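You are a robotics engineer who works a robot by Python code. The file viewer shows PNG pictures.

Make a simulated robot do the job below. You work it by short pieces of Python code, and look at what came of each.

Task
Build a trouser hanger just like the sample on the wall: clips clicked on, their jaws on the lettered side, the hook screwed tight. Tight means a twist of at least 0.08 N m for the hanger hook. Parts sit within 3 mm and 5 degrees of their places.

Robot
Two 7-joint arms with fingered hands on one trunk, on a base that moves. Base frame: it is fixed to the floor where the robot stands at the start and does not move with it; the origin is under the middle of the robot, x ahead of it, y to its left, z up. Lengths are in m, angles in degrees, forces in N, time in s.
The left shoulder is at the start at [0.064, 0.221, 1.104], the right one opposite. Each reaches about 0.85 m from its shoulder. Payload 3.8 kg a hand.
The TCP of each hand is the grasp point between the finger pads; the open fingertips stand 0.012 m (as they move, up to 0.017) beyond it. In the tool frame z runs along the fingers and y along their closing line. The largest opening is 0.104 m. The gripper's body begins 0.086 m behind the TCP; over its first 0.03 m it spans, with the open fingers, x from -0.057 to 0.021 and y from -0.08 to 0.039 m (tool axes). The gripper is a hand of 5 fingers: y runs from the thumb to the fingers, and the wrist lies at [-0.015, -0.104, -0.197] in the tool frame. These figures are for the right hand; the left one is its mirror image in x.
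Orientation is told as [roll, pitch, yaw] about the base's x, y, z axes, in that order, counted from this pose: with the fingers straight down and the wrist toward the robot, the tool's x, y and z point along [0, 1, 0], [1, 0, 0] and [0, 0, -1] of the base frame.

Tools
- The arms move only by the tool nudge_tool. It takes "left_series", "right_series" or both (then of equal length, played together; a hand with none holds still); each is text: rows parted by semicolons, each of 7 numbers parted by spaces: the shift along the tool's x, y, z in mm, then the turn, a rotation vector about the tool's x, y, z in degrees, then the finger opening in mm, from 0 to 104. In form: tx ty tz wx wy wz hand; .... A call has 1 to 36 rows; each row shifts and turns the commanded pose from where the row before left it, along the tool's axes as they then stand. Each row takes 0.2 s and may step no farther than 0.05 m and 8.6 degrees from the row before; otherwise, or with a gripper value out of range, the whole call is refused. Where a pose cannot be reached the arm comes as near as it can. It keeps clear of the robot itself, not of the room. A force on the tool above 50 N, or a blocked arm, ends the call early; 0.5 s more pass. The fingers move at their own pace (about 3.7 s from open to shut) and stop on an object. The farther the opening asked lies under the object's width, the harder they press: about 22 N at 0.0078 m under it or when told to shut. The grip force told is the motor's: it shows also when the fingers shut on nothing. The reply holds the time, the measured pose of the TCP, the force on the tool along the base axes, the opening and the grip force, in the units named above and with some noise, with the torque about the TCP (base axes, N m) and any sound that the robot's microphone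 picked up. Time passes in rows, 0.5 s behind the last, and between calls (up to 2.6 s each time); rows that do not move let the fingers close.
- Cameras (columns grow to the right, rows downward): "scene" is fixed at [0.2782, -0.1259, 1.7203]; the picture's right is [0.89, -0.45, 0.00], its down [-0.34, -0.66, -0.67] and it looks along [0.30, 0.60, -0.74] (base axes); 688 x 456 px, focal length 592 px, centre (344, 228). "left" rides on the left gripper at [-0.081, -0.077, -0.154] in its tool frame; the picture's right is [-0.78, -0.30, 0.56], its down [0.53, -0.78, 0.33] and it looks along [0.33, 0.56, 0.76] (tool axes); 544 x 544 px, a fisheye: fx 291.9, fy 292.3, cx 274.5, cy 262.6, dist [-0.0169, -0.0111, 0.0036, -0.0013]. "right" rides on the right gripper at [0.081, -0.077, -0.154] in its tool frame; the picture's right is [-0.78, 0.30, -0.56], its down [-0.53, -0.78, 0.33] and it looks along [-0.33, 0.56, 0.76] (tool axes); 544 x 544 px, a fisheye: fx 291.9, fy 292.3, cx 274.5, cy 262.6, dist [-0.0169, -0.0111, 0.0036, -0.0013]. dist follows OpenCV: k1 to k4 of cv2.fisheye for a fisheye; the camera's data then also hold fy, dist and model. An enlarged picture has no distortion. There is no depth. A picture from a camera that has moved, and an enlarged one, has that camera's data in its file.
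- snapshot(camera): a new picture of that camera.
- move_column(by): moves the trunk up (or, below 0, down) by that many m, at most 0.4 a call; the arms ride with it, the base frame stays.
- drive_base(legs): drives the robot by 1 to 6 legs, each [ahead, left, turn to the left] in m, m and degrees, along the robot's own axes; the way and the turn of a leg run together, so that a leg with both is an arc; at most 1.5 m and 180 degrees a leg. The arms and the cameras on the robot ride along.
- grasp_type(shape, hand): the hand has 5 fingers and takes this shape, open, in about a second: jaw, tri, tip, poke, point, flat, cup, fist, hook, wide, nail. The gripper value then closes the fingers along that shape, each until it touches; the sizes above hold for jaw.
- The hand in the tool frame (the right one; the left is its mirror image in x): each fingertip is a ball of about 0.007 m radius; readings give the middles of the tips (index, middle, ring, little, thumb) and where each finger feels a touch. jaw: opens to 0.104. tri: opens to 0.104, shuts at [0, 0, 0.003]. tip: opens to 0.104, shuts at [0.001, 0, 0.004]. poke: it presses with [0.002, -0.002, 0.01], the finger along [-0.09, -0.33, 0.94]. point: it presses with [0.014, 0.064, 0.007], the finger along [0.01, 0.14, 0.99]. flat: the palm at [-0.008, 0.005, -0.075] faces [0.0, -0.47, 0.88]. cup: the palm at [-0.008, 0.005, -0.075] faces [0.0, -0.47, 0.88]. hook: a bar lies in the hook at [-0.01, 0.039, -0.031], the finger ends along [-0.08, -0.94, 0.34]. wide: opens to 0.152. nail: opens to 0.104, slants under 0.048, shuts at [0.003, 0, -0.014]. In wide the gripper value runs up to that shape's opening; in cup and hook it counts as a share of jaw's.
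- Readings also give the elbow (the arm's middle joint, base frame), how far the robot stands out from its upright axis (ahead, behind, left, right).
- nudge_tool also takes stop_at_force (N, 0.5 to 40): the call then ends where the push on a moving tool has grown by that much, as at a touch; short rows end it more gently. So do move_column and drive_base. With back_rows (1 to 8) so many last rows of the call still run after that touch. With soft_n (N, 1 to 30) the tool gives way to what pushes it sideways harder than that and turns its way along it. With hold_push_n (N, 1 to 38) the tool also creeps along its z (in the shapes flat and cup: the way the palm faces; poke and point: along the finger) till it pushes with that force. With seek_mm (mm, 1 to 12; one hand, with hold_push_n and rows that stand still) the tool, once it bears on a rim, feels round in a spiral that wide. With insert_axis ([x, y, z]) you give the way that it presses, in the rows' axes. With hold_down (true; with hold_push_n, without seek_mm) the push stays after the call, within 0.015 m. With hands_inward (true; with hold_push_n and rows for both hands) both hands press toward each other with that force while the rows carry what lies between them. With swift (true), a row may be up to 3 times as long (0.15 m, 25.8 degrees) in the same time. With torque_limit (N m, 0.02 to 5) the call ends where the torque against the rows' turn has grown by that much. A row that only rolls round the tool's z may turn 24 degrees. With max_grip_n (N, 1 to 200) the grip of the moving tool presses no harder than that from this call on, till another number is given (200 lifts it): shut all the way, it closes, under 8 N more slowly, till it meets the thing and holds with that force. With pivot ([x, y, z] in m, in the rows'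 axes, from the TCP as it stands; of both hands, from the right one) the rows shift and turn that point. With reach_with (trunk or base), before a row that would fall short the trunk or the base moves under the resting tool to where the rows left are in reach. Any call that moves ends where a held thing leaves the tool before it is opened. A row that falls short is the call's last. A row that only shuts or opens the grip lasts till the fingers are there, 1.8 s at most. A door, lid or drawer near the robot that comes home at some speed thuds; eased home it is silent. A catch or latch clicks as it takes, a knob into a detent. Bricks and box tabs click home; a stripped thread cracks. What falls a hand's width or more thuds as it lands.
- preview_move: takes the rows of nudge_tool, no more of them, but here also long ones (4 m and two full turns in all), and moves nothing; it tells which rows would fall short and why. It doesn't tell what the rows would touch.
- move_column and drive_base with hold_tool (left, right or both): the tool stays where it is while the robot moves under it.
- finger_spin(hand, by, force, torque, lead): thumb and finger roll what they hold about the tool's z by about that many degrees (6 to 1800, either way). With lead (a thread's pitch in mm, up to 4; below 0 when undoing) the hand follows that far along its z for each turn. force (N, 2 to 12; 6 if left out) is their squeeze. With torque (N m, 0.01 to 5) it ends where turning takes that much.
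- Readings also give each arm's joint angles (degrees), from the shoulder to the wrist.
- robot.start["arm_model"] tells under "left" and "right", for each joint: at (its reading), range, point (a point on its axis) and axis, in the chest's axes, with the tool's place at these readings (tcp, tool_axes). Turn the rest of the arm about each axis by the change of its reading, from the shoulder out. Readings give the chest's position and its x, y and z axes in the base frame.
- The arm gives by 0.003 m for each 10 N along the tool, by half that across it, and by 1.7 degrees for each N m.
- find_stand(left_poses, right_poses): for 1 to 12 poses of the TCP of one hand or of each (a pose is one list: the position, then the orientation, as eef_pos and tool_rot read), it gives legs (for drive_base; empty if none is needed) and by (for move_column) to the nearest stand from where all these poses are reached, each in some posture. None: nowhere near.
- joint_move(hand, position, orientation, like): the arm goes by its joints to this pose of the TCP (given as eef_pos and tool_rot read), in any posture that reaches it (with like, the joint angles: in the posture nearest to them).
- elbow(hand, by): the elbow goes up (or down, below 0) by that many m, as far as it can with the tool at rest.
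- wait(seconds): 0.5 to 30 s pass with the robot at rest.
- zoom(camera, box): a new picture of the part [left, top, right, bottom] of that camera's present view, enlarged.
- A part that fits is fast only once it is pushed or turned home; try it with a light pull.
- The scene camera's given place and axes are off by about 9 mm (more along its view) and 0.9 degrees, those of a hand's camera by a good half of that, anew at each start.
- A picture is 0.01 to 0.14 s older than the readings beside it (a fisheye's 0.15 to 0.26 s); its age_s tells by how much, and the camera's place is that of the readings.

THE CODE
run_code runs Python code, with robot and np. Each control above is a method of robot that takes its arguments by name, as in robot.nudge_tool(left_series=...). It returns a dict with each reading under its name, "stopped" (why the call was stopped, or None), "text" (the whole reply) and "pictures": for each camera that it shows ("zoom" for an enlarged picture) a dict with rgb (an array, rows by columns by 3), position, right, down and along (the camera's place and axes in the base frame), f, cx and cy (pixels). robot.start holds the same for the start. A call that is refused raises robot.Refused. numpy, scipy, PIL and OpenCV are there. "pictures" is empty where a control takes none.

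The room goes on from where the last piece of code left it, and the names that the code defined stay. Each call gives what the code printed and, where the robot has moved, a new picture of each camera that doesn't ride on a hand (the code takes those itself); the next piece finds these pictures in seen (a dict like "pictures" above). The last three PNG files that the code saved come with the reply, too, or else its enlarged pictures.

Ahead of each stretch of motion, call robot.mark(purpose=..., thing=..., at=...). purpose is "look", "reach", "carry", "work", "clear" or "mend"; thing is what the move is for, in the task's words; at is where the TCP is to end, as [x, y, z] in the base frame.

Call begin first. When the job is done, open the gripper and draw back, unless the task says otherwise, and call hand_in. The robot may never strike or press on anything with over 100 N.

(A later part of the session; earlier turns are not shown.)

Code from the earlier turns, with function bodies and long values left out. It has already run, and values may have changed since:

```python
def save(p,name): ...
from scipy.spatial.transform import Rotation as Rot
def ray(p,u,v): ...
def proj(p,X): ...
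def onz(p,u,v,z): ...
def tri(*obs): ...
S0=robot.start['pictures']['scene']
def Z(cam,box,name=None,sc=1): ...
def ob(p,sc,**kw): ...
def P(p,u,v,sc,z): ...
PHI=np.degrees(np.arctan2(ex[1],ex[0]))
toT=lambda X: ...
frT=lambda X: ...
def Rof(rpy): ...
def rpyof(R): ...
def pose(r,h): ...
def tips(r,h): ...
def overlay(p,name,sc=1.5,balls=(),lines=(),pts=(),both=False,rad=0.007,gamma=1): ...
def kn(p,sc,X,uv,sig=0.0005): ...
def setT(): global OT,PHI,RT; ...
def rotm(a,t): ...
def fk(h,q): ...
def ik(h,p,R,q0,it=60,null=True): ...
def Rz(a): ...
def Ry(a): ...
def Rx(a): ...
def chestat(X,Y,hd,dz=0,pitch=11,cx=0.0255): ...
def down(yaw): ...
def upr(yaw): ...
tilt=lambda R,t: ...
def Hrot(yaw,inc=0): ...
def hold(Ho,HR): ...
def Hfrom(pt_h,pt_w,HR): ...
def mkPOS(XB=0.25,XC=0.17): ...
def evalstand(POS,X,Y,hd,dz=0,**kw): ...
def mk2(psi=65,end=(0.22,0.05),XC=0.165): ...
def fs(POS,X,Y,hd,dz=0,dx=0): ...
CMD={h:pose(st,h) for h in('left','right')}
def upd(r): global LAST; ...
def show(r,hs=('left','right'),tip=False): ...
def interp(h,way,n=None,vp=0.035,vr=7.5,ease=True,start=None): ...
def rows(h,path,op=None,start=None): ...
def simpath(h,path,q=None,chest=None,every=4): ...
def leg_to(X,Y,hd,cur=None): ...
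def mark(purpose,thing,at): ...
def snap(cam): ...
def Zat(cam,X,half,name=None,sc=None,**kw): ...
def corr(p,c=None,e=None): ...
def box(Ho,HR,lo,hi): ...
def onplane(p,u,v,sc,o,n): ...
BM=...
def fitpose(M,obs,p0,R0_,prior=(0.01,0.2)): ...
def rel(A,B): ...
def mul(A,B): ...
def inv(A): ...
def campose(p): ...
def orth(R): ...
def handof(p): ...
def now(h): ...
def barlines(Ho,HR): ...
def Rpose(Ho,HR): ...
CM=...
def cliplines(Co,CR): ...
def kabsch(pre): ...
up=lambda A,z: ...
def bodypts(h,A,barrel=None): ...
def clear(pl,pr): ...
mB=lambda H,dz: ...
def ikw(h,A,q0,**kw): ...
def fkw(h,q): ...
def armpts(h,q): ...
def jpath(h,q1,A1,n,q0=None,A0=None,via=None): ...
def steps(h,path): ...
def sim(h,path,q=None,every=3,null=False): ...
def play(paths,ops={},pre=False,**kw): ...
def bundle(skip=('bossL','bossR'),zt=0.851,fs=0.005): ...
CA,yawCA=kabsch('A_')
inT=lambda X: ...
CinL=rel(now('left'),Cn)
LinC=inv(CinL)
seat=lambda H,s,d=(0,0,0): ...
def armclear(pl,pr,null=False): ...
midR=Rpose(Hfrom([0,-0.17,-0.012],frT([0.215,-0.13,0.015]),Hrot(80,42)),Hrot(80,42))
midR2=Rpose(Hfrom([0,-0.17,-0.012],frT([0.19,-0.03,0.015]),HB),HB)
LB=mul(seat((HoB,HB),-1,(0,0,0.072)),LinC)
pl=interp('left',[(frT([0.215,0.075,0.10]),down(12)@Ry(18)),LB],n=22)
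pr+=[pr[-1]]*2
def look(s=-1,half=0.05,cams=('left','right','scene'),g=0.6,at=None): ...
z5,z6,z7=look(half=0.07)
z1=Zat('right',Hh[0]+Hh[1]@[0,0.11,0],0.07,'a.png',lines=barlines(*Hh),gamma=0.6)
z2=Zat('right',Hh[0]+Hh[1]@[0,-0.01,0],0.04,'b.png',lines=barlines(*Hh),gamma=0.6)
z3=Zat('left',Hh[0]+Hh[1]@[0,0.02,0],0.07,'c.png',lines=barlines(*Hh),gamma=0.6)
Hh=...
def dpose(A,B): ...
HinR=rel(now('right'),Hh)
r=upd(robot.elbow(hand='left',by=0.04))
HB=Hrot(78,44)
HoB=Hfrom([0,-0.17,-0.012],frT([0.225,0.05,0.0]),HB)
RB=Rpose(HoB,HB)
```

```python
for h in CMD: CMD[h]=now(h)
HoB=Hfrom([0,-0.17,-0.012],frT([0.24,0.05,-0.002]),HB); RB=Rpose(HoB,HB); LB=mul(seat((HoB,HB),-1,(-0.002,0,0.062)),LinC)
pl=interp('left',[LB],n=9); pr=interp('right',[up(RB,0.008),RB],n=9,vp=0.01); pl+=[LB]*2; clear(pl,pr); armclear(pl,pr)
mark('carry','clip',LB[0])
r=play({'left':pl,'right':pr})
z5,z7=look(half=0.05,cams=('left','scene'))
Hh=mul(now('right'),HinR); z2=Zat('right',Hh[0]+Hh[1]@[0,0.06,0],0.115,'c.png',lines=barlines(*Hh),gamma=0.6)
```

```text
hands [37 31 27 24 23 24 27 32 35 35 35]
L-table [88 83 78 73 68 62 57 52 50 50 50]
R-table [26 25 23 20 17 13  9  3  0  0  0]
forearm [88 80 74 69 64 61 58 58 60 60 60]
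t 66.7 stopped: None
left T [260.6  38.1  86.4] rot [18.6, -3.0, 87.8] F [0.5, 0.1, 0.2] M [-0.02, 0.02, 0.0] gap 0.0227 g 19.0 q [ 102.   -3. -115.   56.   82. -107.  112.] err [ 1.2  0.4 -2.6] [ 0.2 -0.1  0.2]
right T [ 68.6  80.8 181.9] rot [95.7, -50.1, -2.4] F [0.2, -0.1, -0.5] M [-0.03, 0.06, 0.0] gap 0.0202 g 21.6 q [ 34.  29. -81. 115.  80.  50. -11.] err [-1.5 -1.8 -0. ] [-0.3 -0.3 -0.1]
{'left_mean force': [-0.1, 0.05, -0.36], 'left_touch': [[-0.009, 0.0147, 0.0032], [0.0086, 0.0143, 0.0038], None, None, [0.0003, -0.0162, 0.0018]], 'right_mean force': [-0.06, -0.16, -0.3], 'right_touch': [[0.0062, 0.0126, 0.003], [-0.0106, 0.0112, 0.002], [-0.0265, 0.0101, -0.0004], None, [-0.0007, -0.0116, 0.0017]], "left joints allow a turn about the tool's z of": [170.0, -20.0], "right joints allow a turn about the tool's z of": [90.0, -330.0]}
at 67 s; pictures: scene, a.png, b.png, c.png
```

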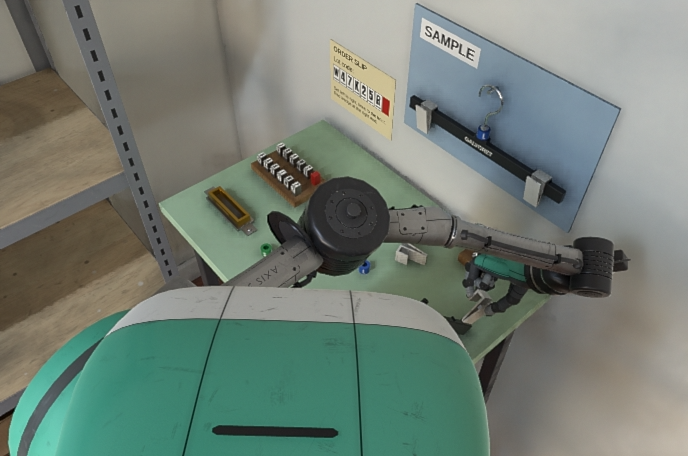

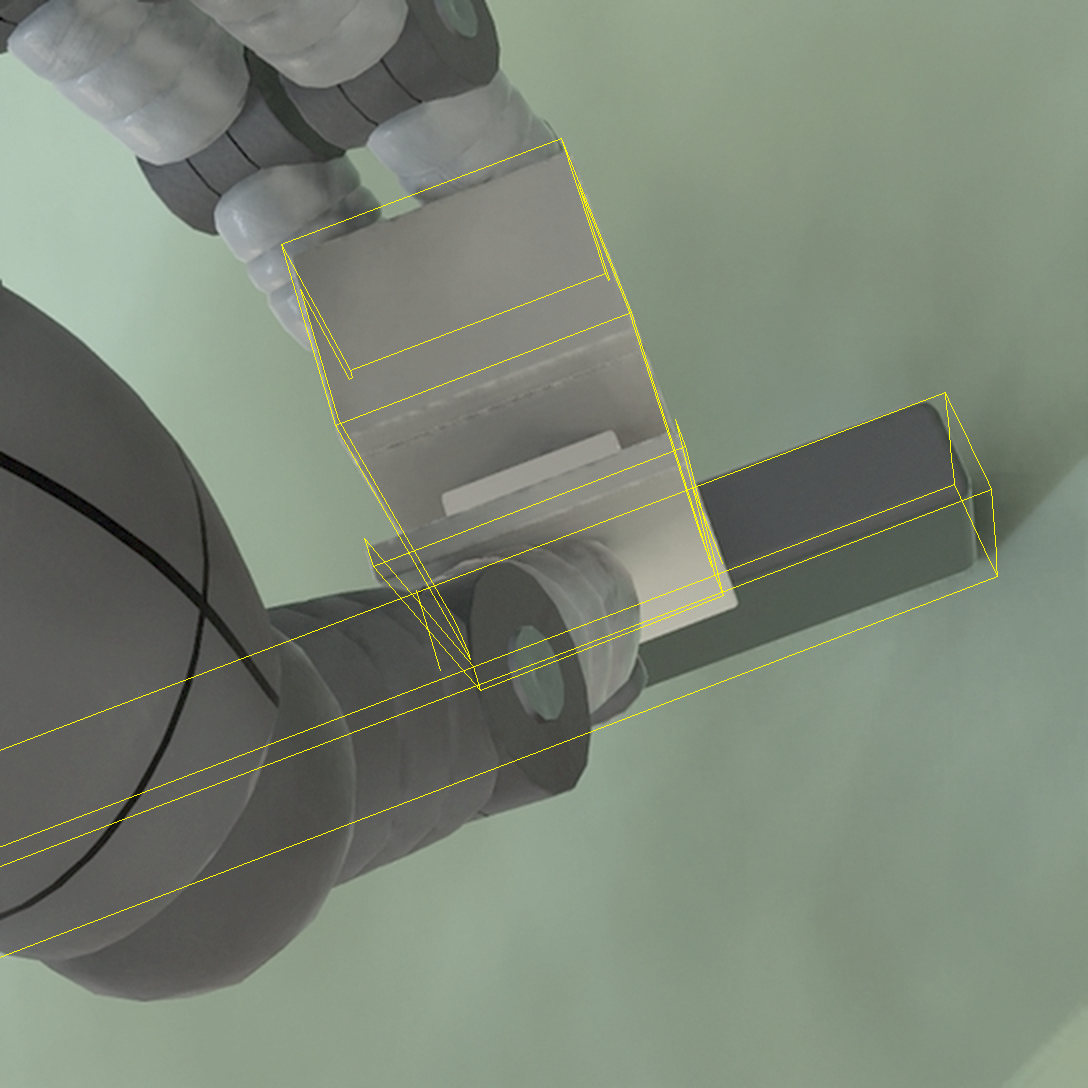

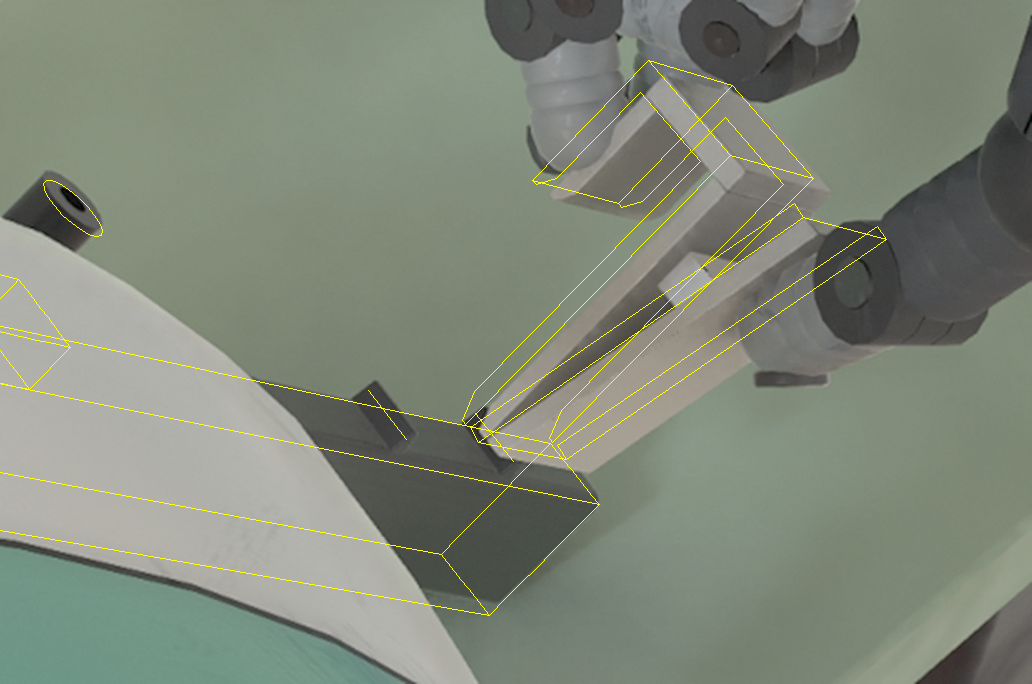

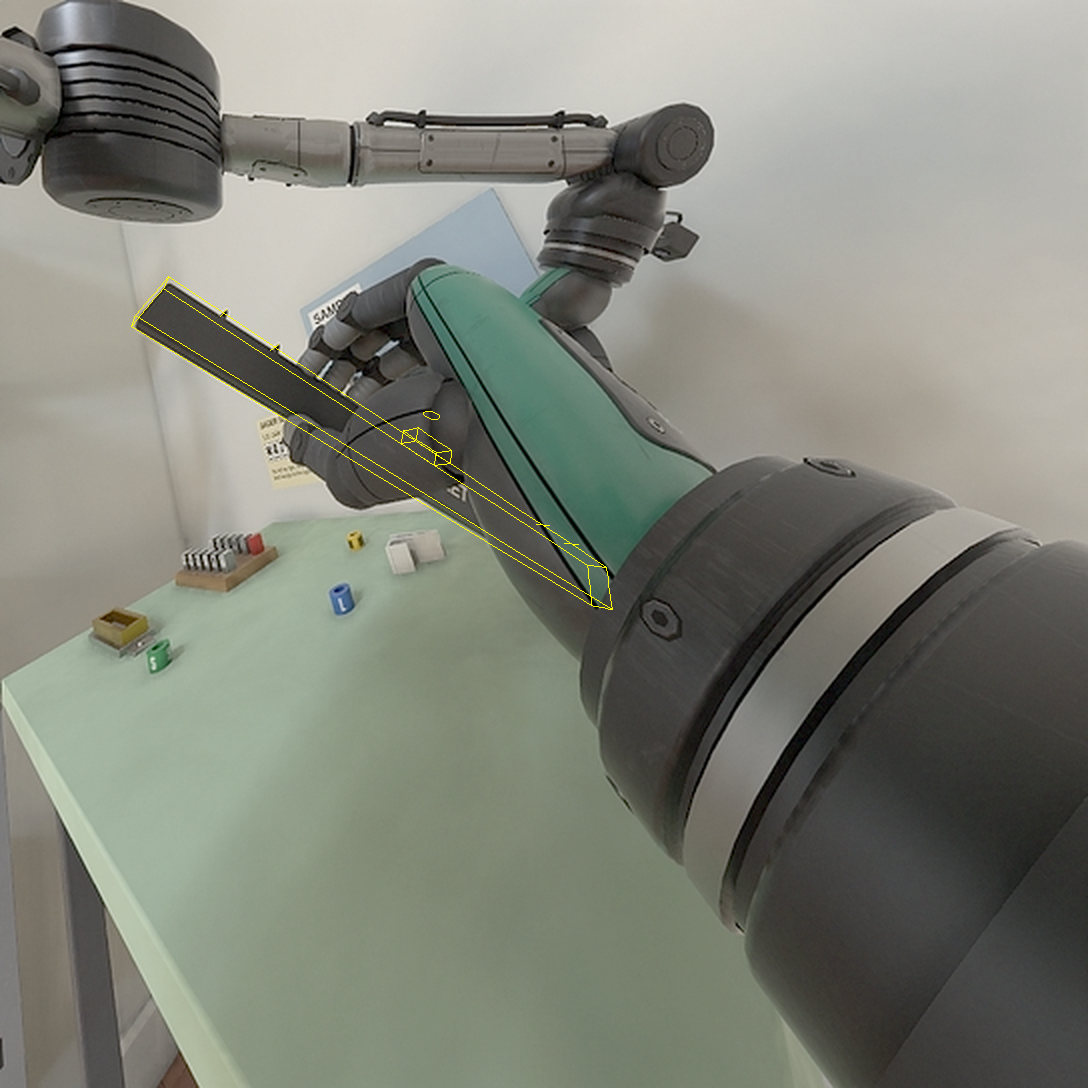

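```python
BM['spig']=(0,0,37.3)
Cn=fitpose(CM,[(z5,2,dict(ub=(290,259),ubb=(568,153),levi=(369,545),levib=(683,433),jawb=(738,604))),(z7,1.5,dict(ub=(656,78),uf=(743,171),ufb=(829,190),st=(552,196),jaw=(503,455),jawb=(589,473)))],*mul(now('left'),CinL),prior=(0.01,0.04))
z1=Zat('right',Hh[0]+Hh[1]@[0,0.11,0],0.07,'c.png',sc=2,lines=barlines(*Hh),gamma=0.6)
H2=fitpose(BM,[(z5,2,dict(barRtk=(931,402),barRt=(971,488),barRb=(977,563))),(z7,1.5,dict(ribR2k=(375,381),ribR2=(415,432),barRt=(600,497),barRb=(500,606),spig=(71,199))),(z2,2,dict(ribL1=(227,312),ribL2=(279,346)))],*Hh,prior=(0.01,0.04))
print(dpose(mul(now('left'),CinL),Cn),dpose(Hh,H2),'clip vs seat',dpose(seat(H2,-1),Cn),'end',toT(H2[0]+H2[1]@[0,-0.17,-0.012]))
overlay(z5,'a.png',2,lines=cliplines(*Cn)+barlines(*H2),gamma=0.6); overlay(z7,'b.png',1.5,lines=cliplines(*Cn)+barlines(*H2),gamma=0.6)
```

```text
resid mm [ 0.   0.4  0.2 -0.1  0.4  1.   0.3  0.   0.8  0.8  0.4 -1.   0.  -0.8
 -0.1 -0.7 -0.6 -0.1 -0.6  0.3 -0.2 -0.3]
resid mm [ 0.7 -0.4  0.7 -0.5  0.8  0.  -0.1  0.4 -0.2 -0.1  0.1 -0.2 -0.1 -0.3
  0.3  0.  -0.5 -0.3 -0.3 -0.2]
(array([-2.1, -0.4,  0.5]), array([-1.2,  0.9,  0.4])) (array([ 0.2, -0.5,  0.4]), array([-0.4,  1.2, -0.1])) clip vs seat (array([-1.8, -1.7, 59.6]), array([-0.7, -0.3,  0.9])) end [0.2403 0.0464 0.0004]
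at 67 s; pictures: c.png, a.png, b.png
```

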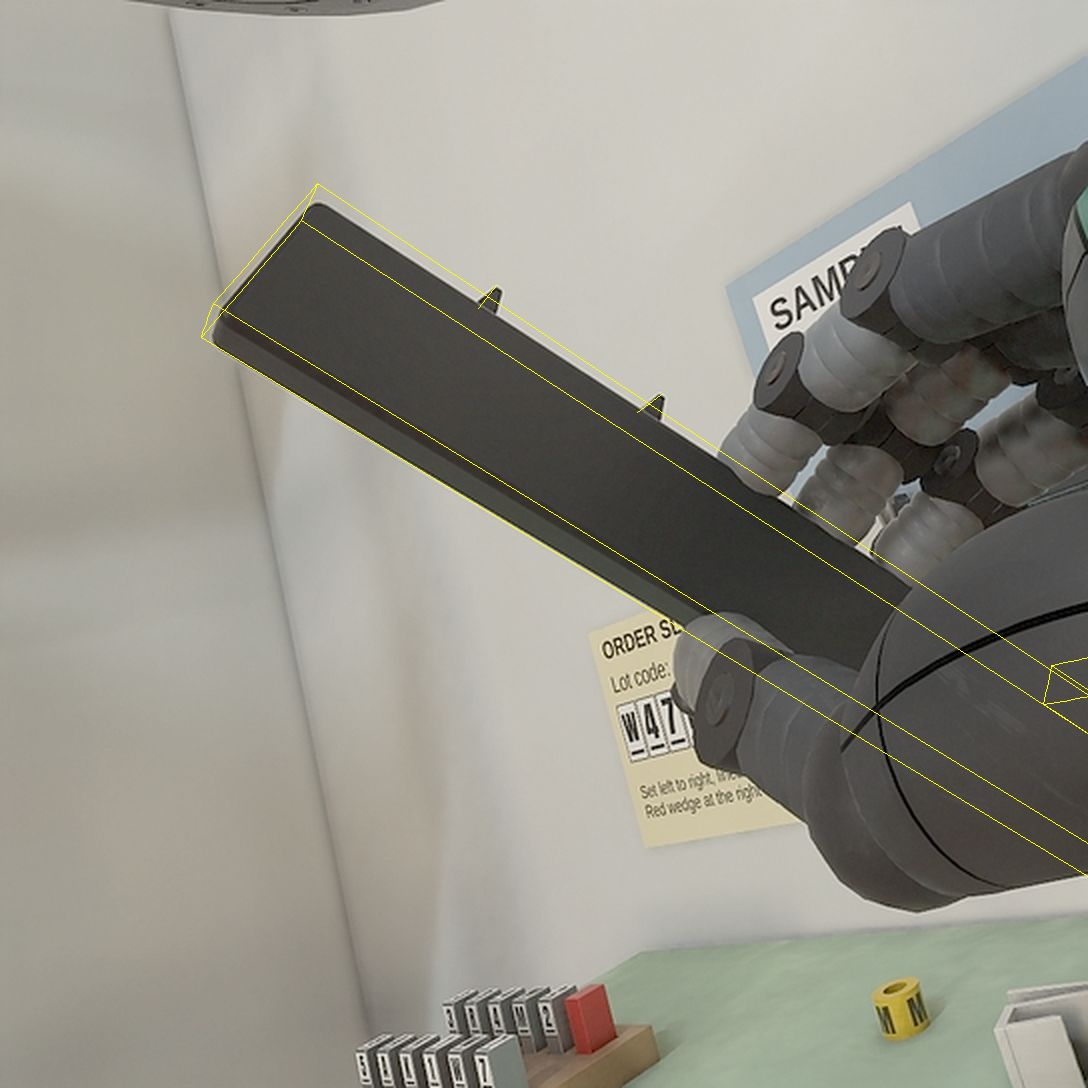

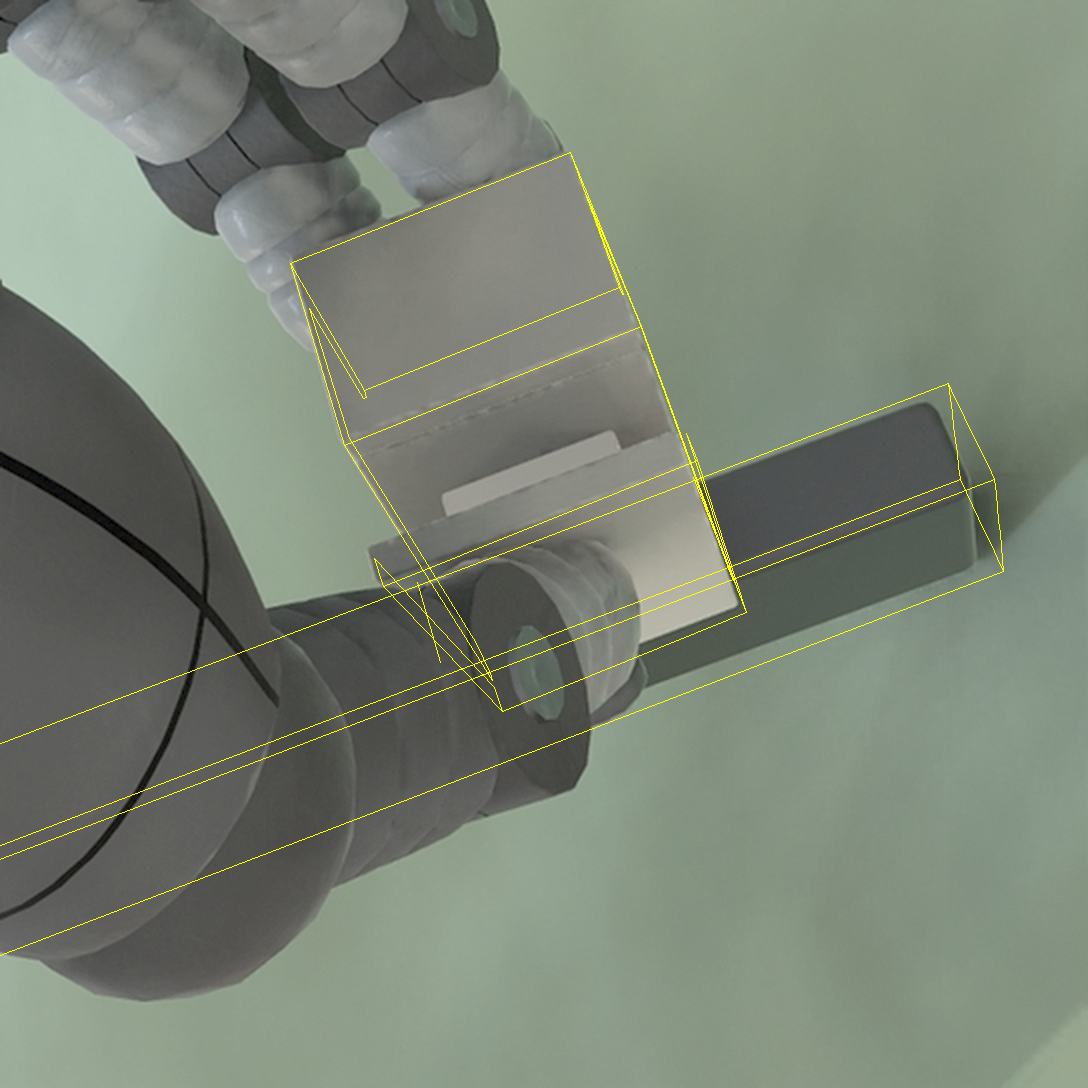

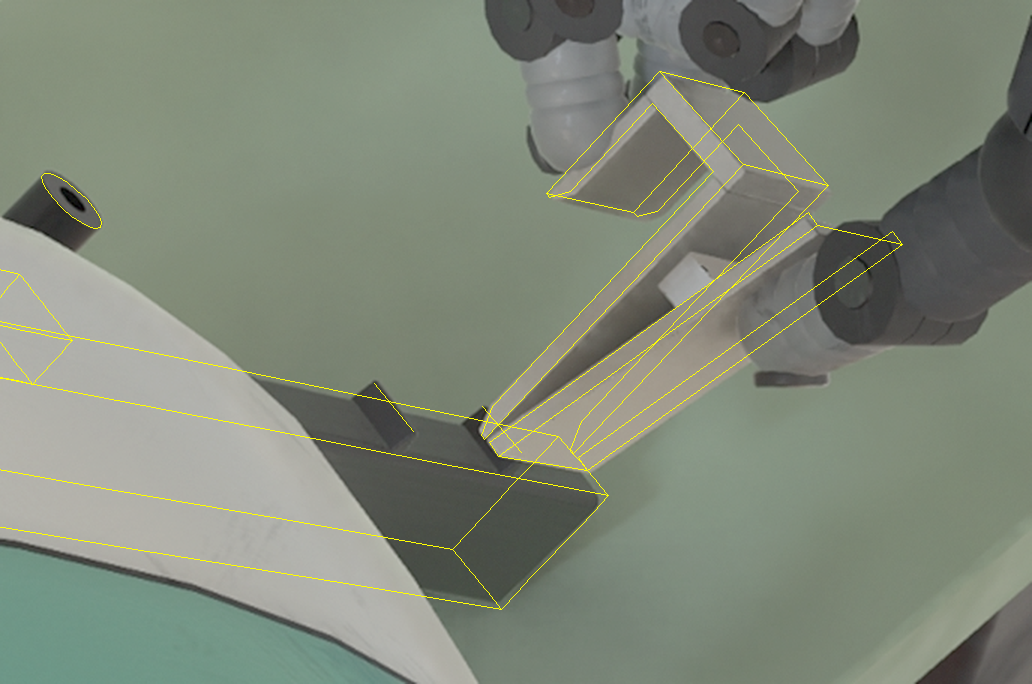

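```python
CinL=rel(now('left'),Cn); HinR=rel(now('right'),H2); RinH=inv(HinR)
def goto_obj(h,cur,tgt):   # command that moves the held object from cur to tgt
    return mul(tgt,rel(cur,CMD[h]))
L1=goto_obj('left',Cn,seat(H2,-1,(-0.0018,0,0.044))); L2=goto_obj('left',Cn,seat(H2,-1,(-0.0005,0,0.025)))
pl=interp('left',[L1,L2],n=8)+[L2]*2
mark('carry','clip',goto_obj('left',Cn,seat(H2,-1))[0])
r=play({'left':pl},stop_at_force=3)
z5,z7=look(half=0.042,cams=('left','scene'))
```

```text
t 68.9 stopped: None
left T [236.2  41.6  63. ] rot [19.1, -1.9, 87.3] F [-0.4, -0.4, -1.1] M [0.01, 0.0, 0.0] gap 0.0229 g 19.2 q [  99.    2. -113.   65.   80. -107.  117.] err [ 1.9 -1.8 -2.3] [-0.1 -0.2  0.3]
{'left_mean force': [-0.43, 0.58, -0.06], 'left_touch': [[-0.0103, 0.015, 0.0028], [0.0085, 0.0142, 0.0042], None, None, [0.0002, -0.0164, 0.002]], 'right_mean force': [-0.2, 0.22, -0.57], 'right_touch': [[0.0064, 0.0127, 0.0039], [-0.0114, 0.0114, 0.0031], [-0.0266, 0.0112, 0.0003], None, [0.0003, -0.0119, 0.0022]], "left joints allow a turn about the tool's z of": [180.0, -30.0]}
at 69 s; pictures: scene, a.png, b.png
```

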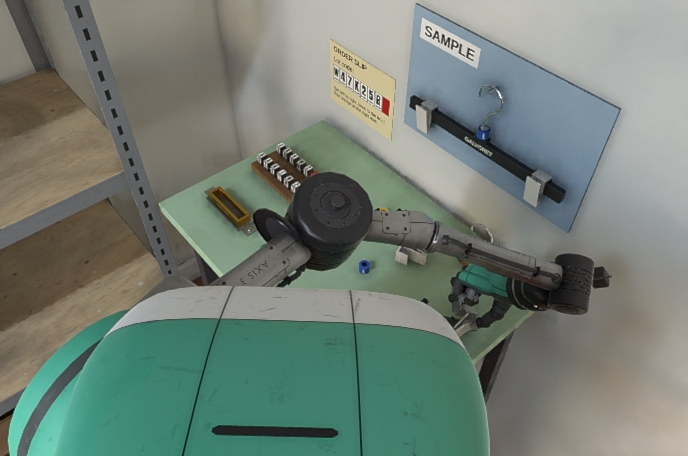

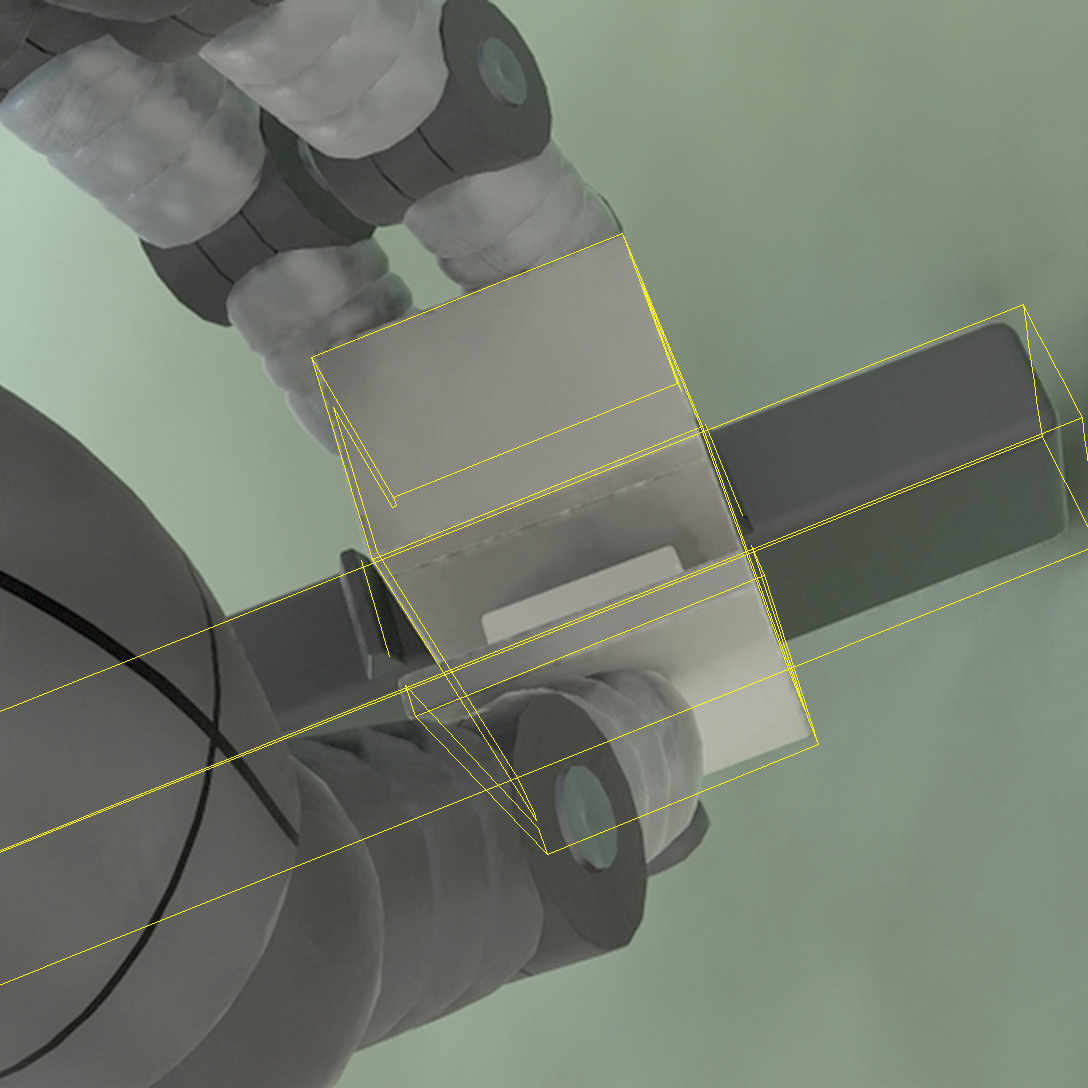

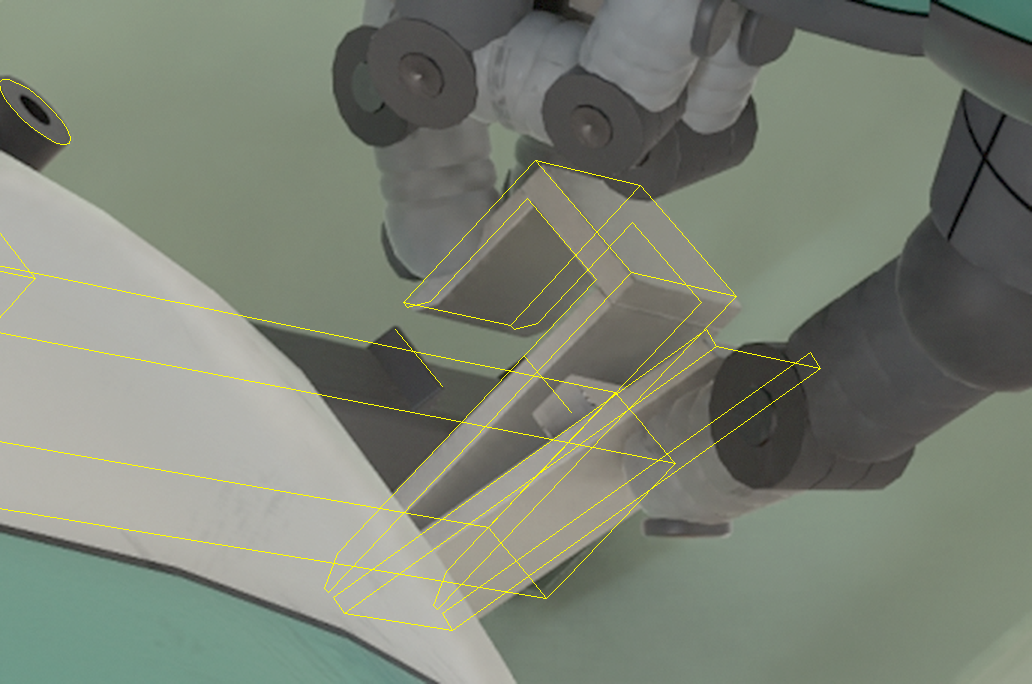

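```python
Cn=fitpose(CM,[(z5,2,dict(ub=(312,355),ubb=(623,233),levi=(398,679),jawb=(808,736))),(z7,1.5,dict(ub=(535,168),uf=(632,279),ufb=(739,303),st=(413,309),stb=(524,336)))],*mul(now('left'),CinL),prior=(0.01,0.01))
H3=fitpose(BM,[(z5,2,dict(ribR2k=(349,550),ribR2=(375,655),barRtk=(1008,320),barRb=(1068,530))),(z7,1.5,dict(ribR2k=(397,326),ribR2=(444,386),spig=(35,110))),(z1,2,dict(ribL1=(500,288),ribL2=(662,395)))],*H2,prior=(0.01,0.01))
print('clip vs seat',dpose(seat(H3,-1),Cn), dpose(H2,H3))
```

```text
resid mm [ 0.1  0.3  0.3  0.3  0.5  0.8  1.1  1.   0.4 -0.8  0.2 -0.5  0.1 -0.4
 -0.7 -0.4 -1.  -0.9]
resid mm [ 0.3  0.7  0.5 -0.1  0.2 -0.4  0.4 -0.  -0.2 -0.2 -0.2 -0.5  0.3 -0.
 -0.5 -0.3 -0.1 -0. ]
clip vs seat (array([-1.6, -2.3, 24.5]), array([-0. , -0.5, -0.7])) (array([-0.4,  0.4,  0.4]), array([-0.1, -0. ,  0.3]))
at 69 s; pictures: none, as the robot has not moved
```

```python
H2=H3; CinL=rel(now('left'),Cn); HinR=rel(now('right'),H2); RinH=inv(HinR)
off=rel(Cn,CMD['left']); at=lambda dz,dx=0,dy=0: mul(seat(H2,-1,(dx/1000,dy/1000,dz/1000)),off)
mark('work','clip',at(0)[0])
pl=[at(z) for z in (24,22,19,16,13,10,7.5,5.5,4,3,2,1,0,-1,-2,-3,-4)]
r=play({'left':pl},stop_at_force=5)
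def FH(r,h='left'): return np.round(H2[1].T@np.array(r.get(h+'_mean force',r[h+'_contact_force'])),1)
print('F in H',FH(r),FH(r,'right'),dpose(seat(H2,-1),mul(pose(r,'left'),CinL)))
z5,z7=look(half=0.042,cams=('left','scene'))
```

```text
t 73.0 stopped: stopped in row 17 (left hand): the force on the tool changed by as much as was asked; the commanded pose now lies on the row's line, as far along as the tool got
left T [218.4  46.   48.2] rot [19.6, -2.3, 88.0] F [-1.0, 0.7, 1.8] M [0.03, 0.0, -0.02] gap 0.0227 g 18.6 q [  98.    4. -113.   70.   79. -108.  121.] err [ 4.7 -1.9  2.1] [0.2 0.2 0.1]
{'left_touch': [[-0.0089, 0.0141, 0.0038], [0.01, 0.0136, 0.004], None, None, [0.0008, -0.0163, 0.0021]], 'right_touch': [[0.006, 0.013, 0.0032], [-0.01, 0.0112, 0.0026], [-0.0267, 0.0109, 0.0001], None, [-0.0001, -0.0115, 0.0021]], "left joints allow a turn about the tool's z of": [190.0, -40.0], 'heard': 'snap', 'stopped in row 17 (left hand)': "the force on the tool changed by as much as was asked; the commanded pose now lies on the row's line, as far along as the tool got"}
F in H [0.7 2.  0.6] [ 0.1 -1.   0.3] (array([-2.9, -0.4,  1.3]), array([ 0.3, -0.1, -0.1]))
at 73 s; pictures: scene, a.png, b.png
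```

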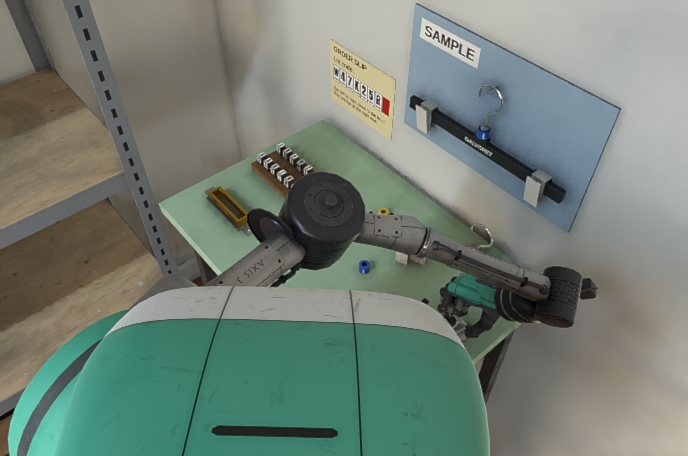

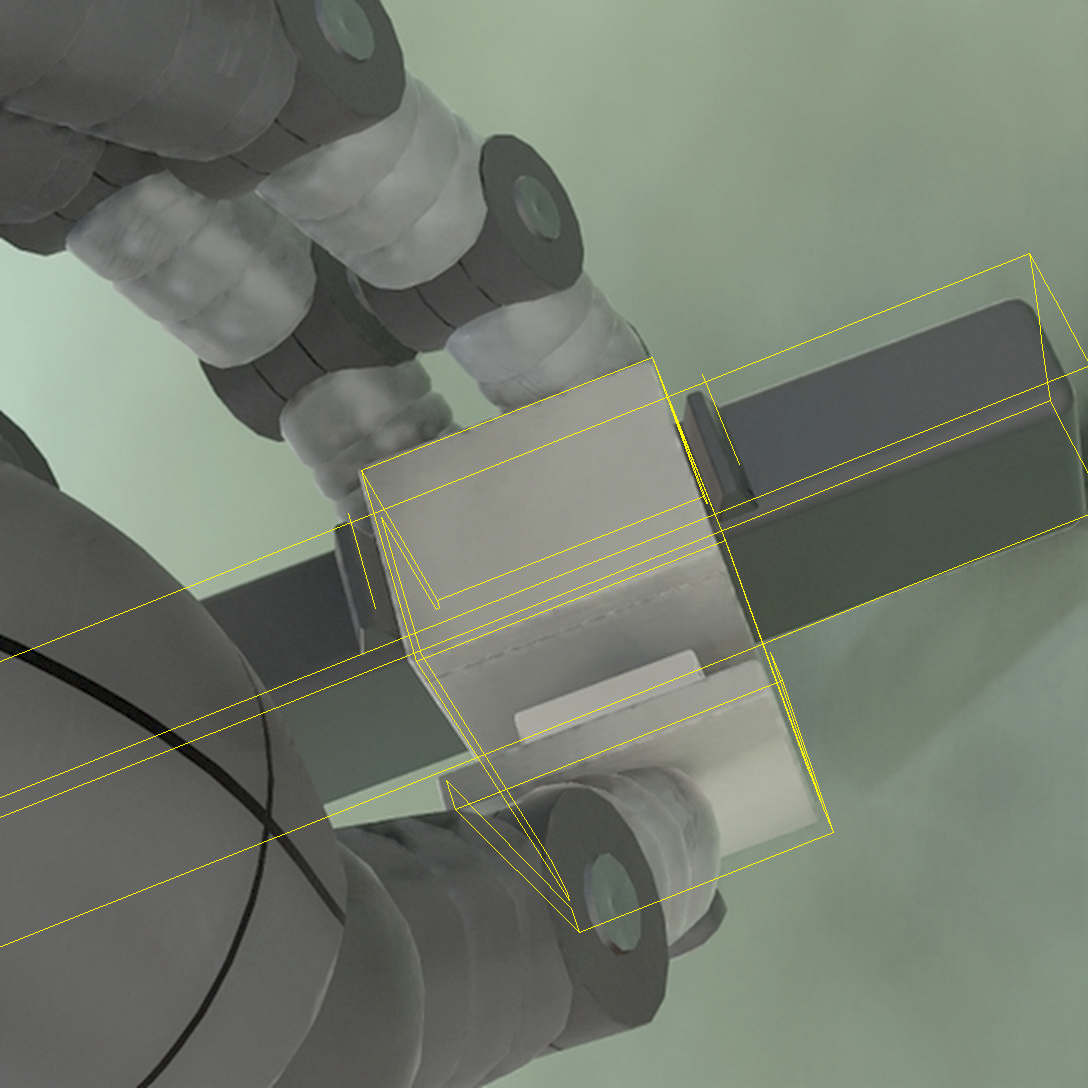

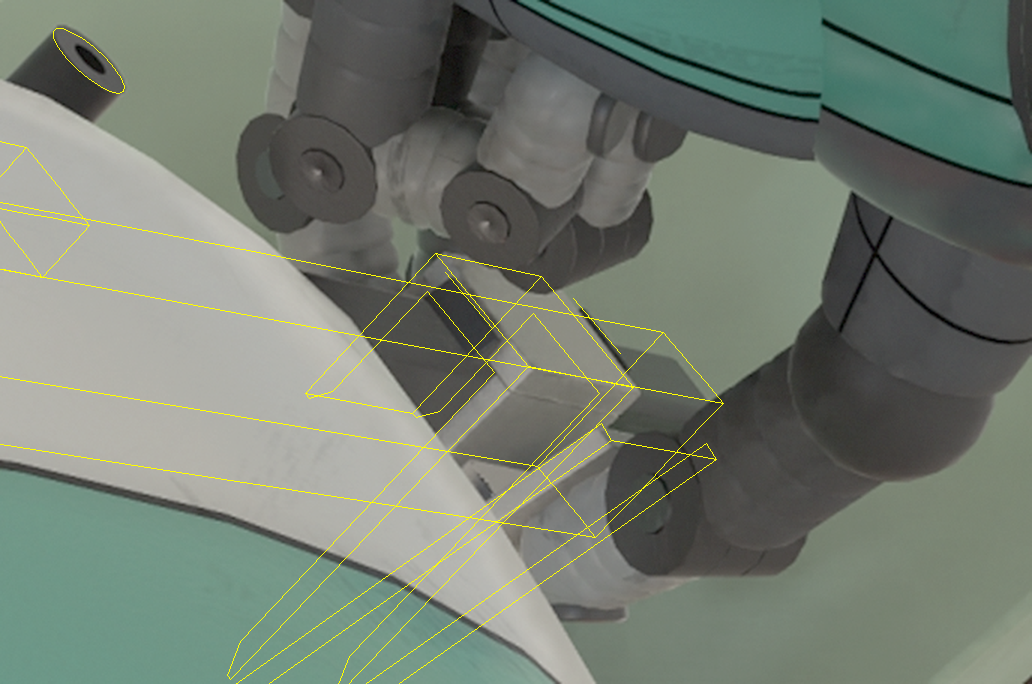

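```python
L0=CMD['left']; u_=H2[1][:,2]
r=play({'left':[(L0[0]+u_*d/1000,L0[1]) for d in (2,5,8,8,8)]},stop_at_force=4)
print('F in H',FH(r),FH(r,'right'))
z5,z7=look(half=0.042,cams=('left','scene'))
```

```text
t 74.3 stopped: None
left T [222.3  45.1  52. ] rot [19.5, -2.2, 88.0] F [-1.1, 0.1, 0.4] M [-0.02, -0.03, 0.0] gap 0.0238 g 21.7 q [  98.    4. -112.   69.   79. -108.  120.] err [-1.5 -0.3 -2. ] [-0.1 -0.1 -0. ]
{'left_mean force': [-0.96, 0.11, 0.49], 'left_touch': [[-0.0094, 0.0139, 0.0028], [0.0093, 0.0137, 0.0038], None, None, [-0.0003, -0.0154, 0.0019]], 'right_mean force': [1.42, -0.09, -1.19], 'right_touch': [[0.0054, 0.0124, 0.0035], [-0.0114, 0.0123, 0.0032], [-0.0267, 0.012, 0.0017], None, [-0.0012, -0.0111, 0.0022]], "left joints allow a turn about the tool's z of": [190.0, -40.0]}
F in H [ 0.1  1.  -0.3] [-0.1 -1.8  0.1]
at 74 s; pictures: scene, a.png, b.png
```

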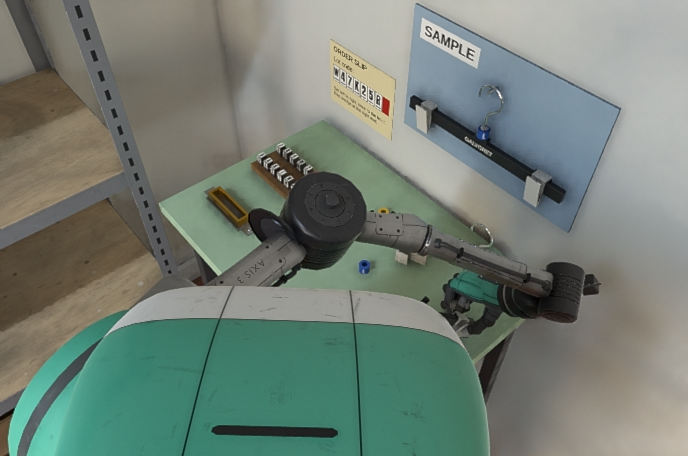

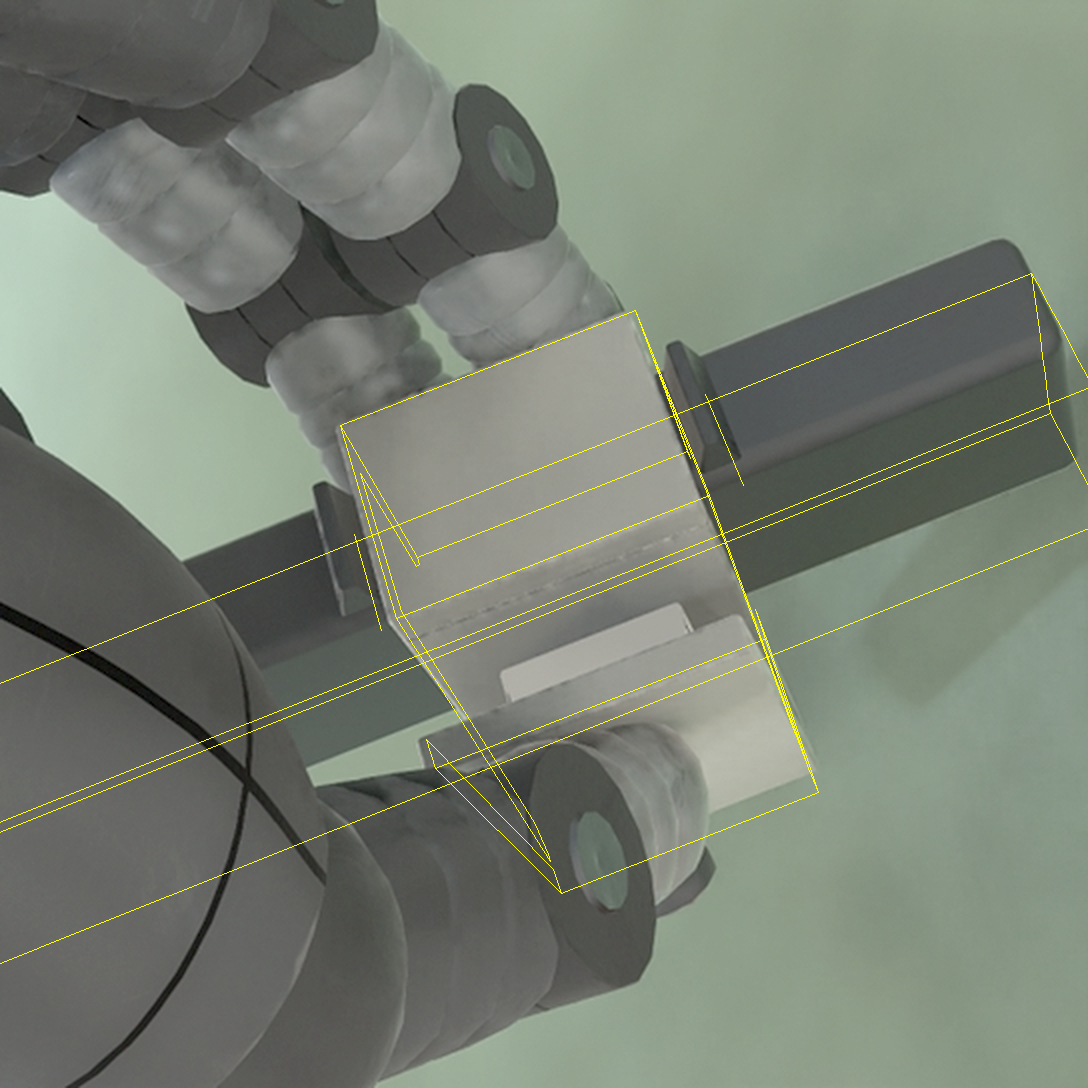

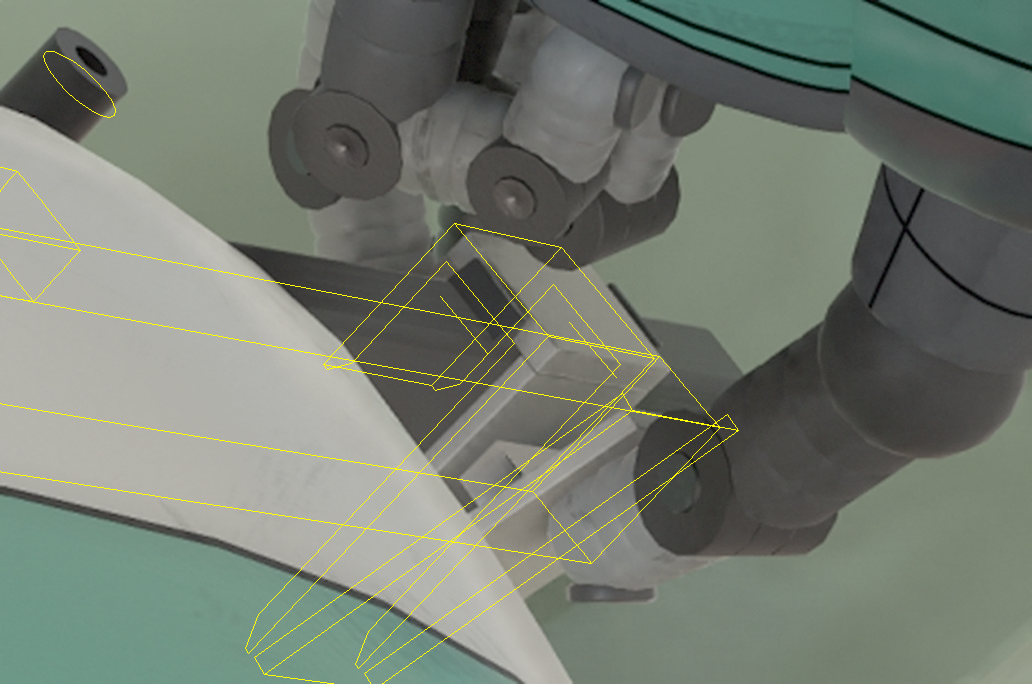

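```python
c,s=np.cos(np.radians(10.7)),np.sin(np.radians(10.7)); yt=np.array([-c,0,-s]); zt=np.array([0,-1.,0])
LinA=(np.array([-0.00505,0.003,-0.0117]),np.array([np.cross(yt,zt),yt,zt]).T); gA=mul(CA,LinA); print(toT(gA[0]),rpyof(gA[1])-[0,0,PHI])
L0=CMD['left']; L1=(L0[0]+0.02*u_+[0,0,0.028],L0[1])
pl=interp('left',[L1,(frT([0.255,0.14,0.10]),down(45)@Ry(8)),up(gA,0.04)],n=15,vp=0.025); pl+=[pl[-1]]*2
clear(pl,[CMD['right']]); armclear(pl,[CMD['right']]); sim('left',pl); print(steps('left',pl))
mark('clear','clip',L1[0]); r=play({'left':[L0]*2},{'left':46},quiet=True)
mark('reach','clip',gA[0]); r=play({'left':pl},{'left':46},tip=True)
z5=Zat('left',CA[0],0.05,'a.png',lines=cliplines(*CA),gamma=0.7)
z6=Zat('right',CA[0]+[0,0,0.02],0.06,'b.png',sc=1.5,lines=cliplines(*CA),gamma=0.7,balls=tips(r,'left'))
z7=Zat('left',seat(H2,-1)[0],0.05,'c.png',lines=cliplines(*seat(H2,-1))+barlines(*H2),gamma=0.7)
```

```text
[0.2842 0.2254 0.0159] [0.     0.     9.4614]
hands [-11   6  25  26  28  37  53  63  70  74  79  86  93  95  96  96  96]
L-table [ 81  75  69  81  96 110 125 139 143 139 131 121 109 102  99  99  99]
R-table [1 1 1 1 1 1 1 1 1 1 1 1 1 1 1 1 1]
forearm [ 42  48  55  67  87  84  68  60  60  65  74  86  97 108 111 111 111]
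0 [  99.    3. -112.   68.   79. -108.  119.] e 0.000 m 7 elbow [0.02 0.14 0.35]
3 [ 103.    5. -111.   71.   79. -108.  114.] e 0.000 m 7 elbow [0.02 0.15 0.37]
6 [ 108.   24. -113.   91.   69.  -92.  104.] e 0.000 m 23 elbow [-0.02  0.24  0.39]
9 [ 110.   39. -116.   99.   60.  -73.   87.] e 0.000 m 31 elbow [-0.07  0.31  0.39]
12 [ 107.   49. -117.   96.   61.  -50.   64.] e 0.000 m 30 elbow [-0.1   0.34  0.37]
15 [ 106.   50. -118.   93.   64.  -44.   55.] e 0.000 m 29 elbow [-0.11  0.34  0.36]
16 [ 106.   50. -118.   93.   64.  -44.   55.] e 0.000 m 29 elbow [-0.11  0.34  0.36]
(np.float64(0.026212261582343688), np.float64(6.521115908346813))
t 79.8 stopped: None
left T [283.3 223.8  55. ] rot [-0.2, -0.4, 22.4] F [0.2, -0.1, -0.1] M [0.01, 0.0, -0.02] gap 0.0459 g 0.1 q [ 105.   51. -117.   94.   63.  -44.   56.] err [-0.5 -1.8 -0.9] [-0.  -0.4 -0.1]
  tips [[-8.4, 30.0, 3.4], [8.3, 29.6, 4.2], [24.7, -6.8, -54.6], [36.3, -9.4, -60.8], [-0.1, -31.1, 2.1]]
{'left_mean force': [0.18, -0.06, -0.39], 'right_mean force': [-0.24, -0.3, -0.05], 'right_touch': [[0.0065, 0.0129, 0.0025], [-0.0101, 0.0123, 0.003], [-0.0287, 0.0112, 0.0009], None, [-0.0006, -0.0124, 0.0008]], "left joints allow a turn about the tool's z of": [100.0, -120.0]}
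at 80 s; pictures: scene, a.png, b.png, c.png
```

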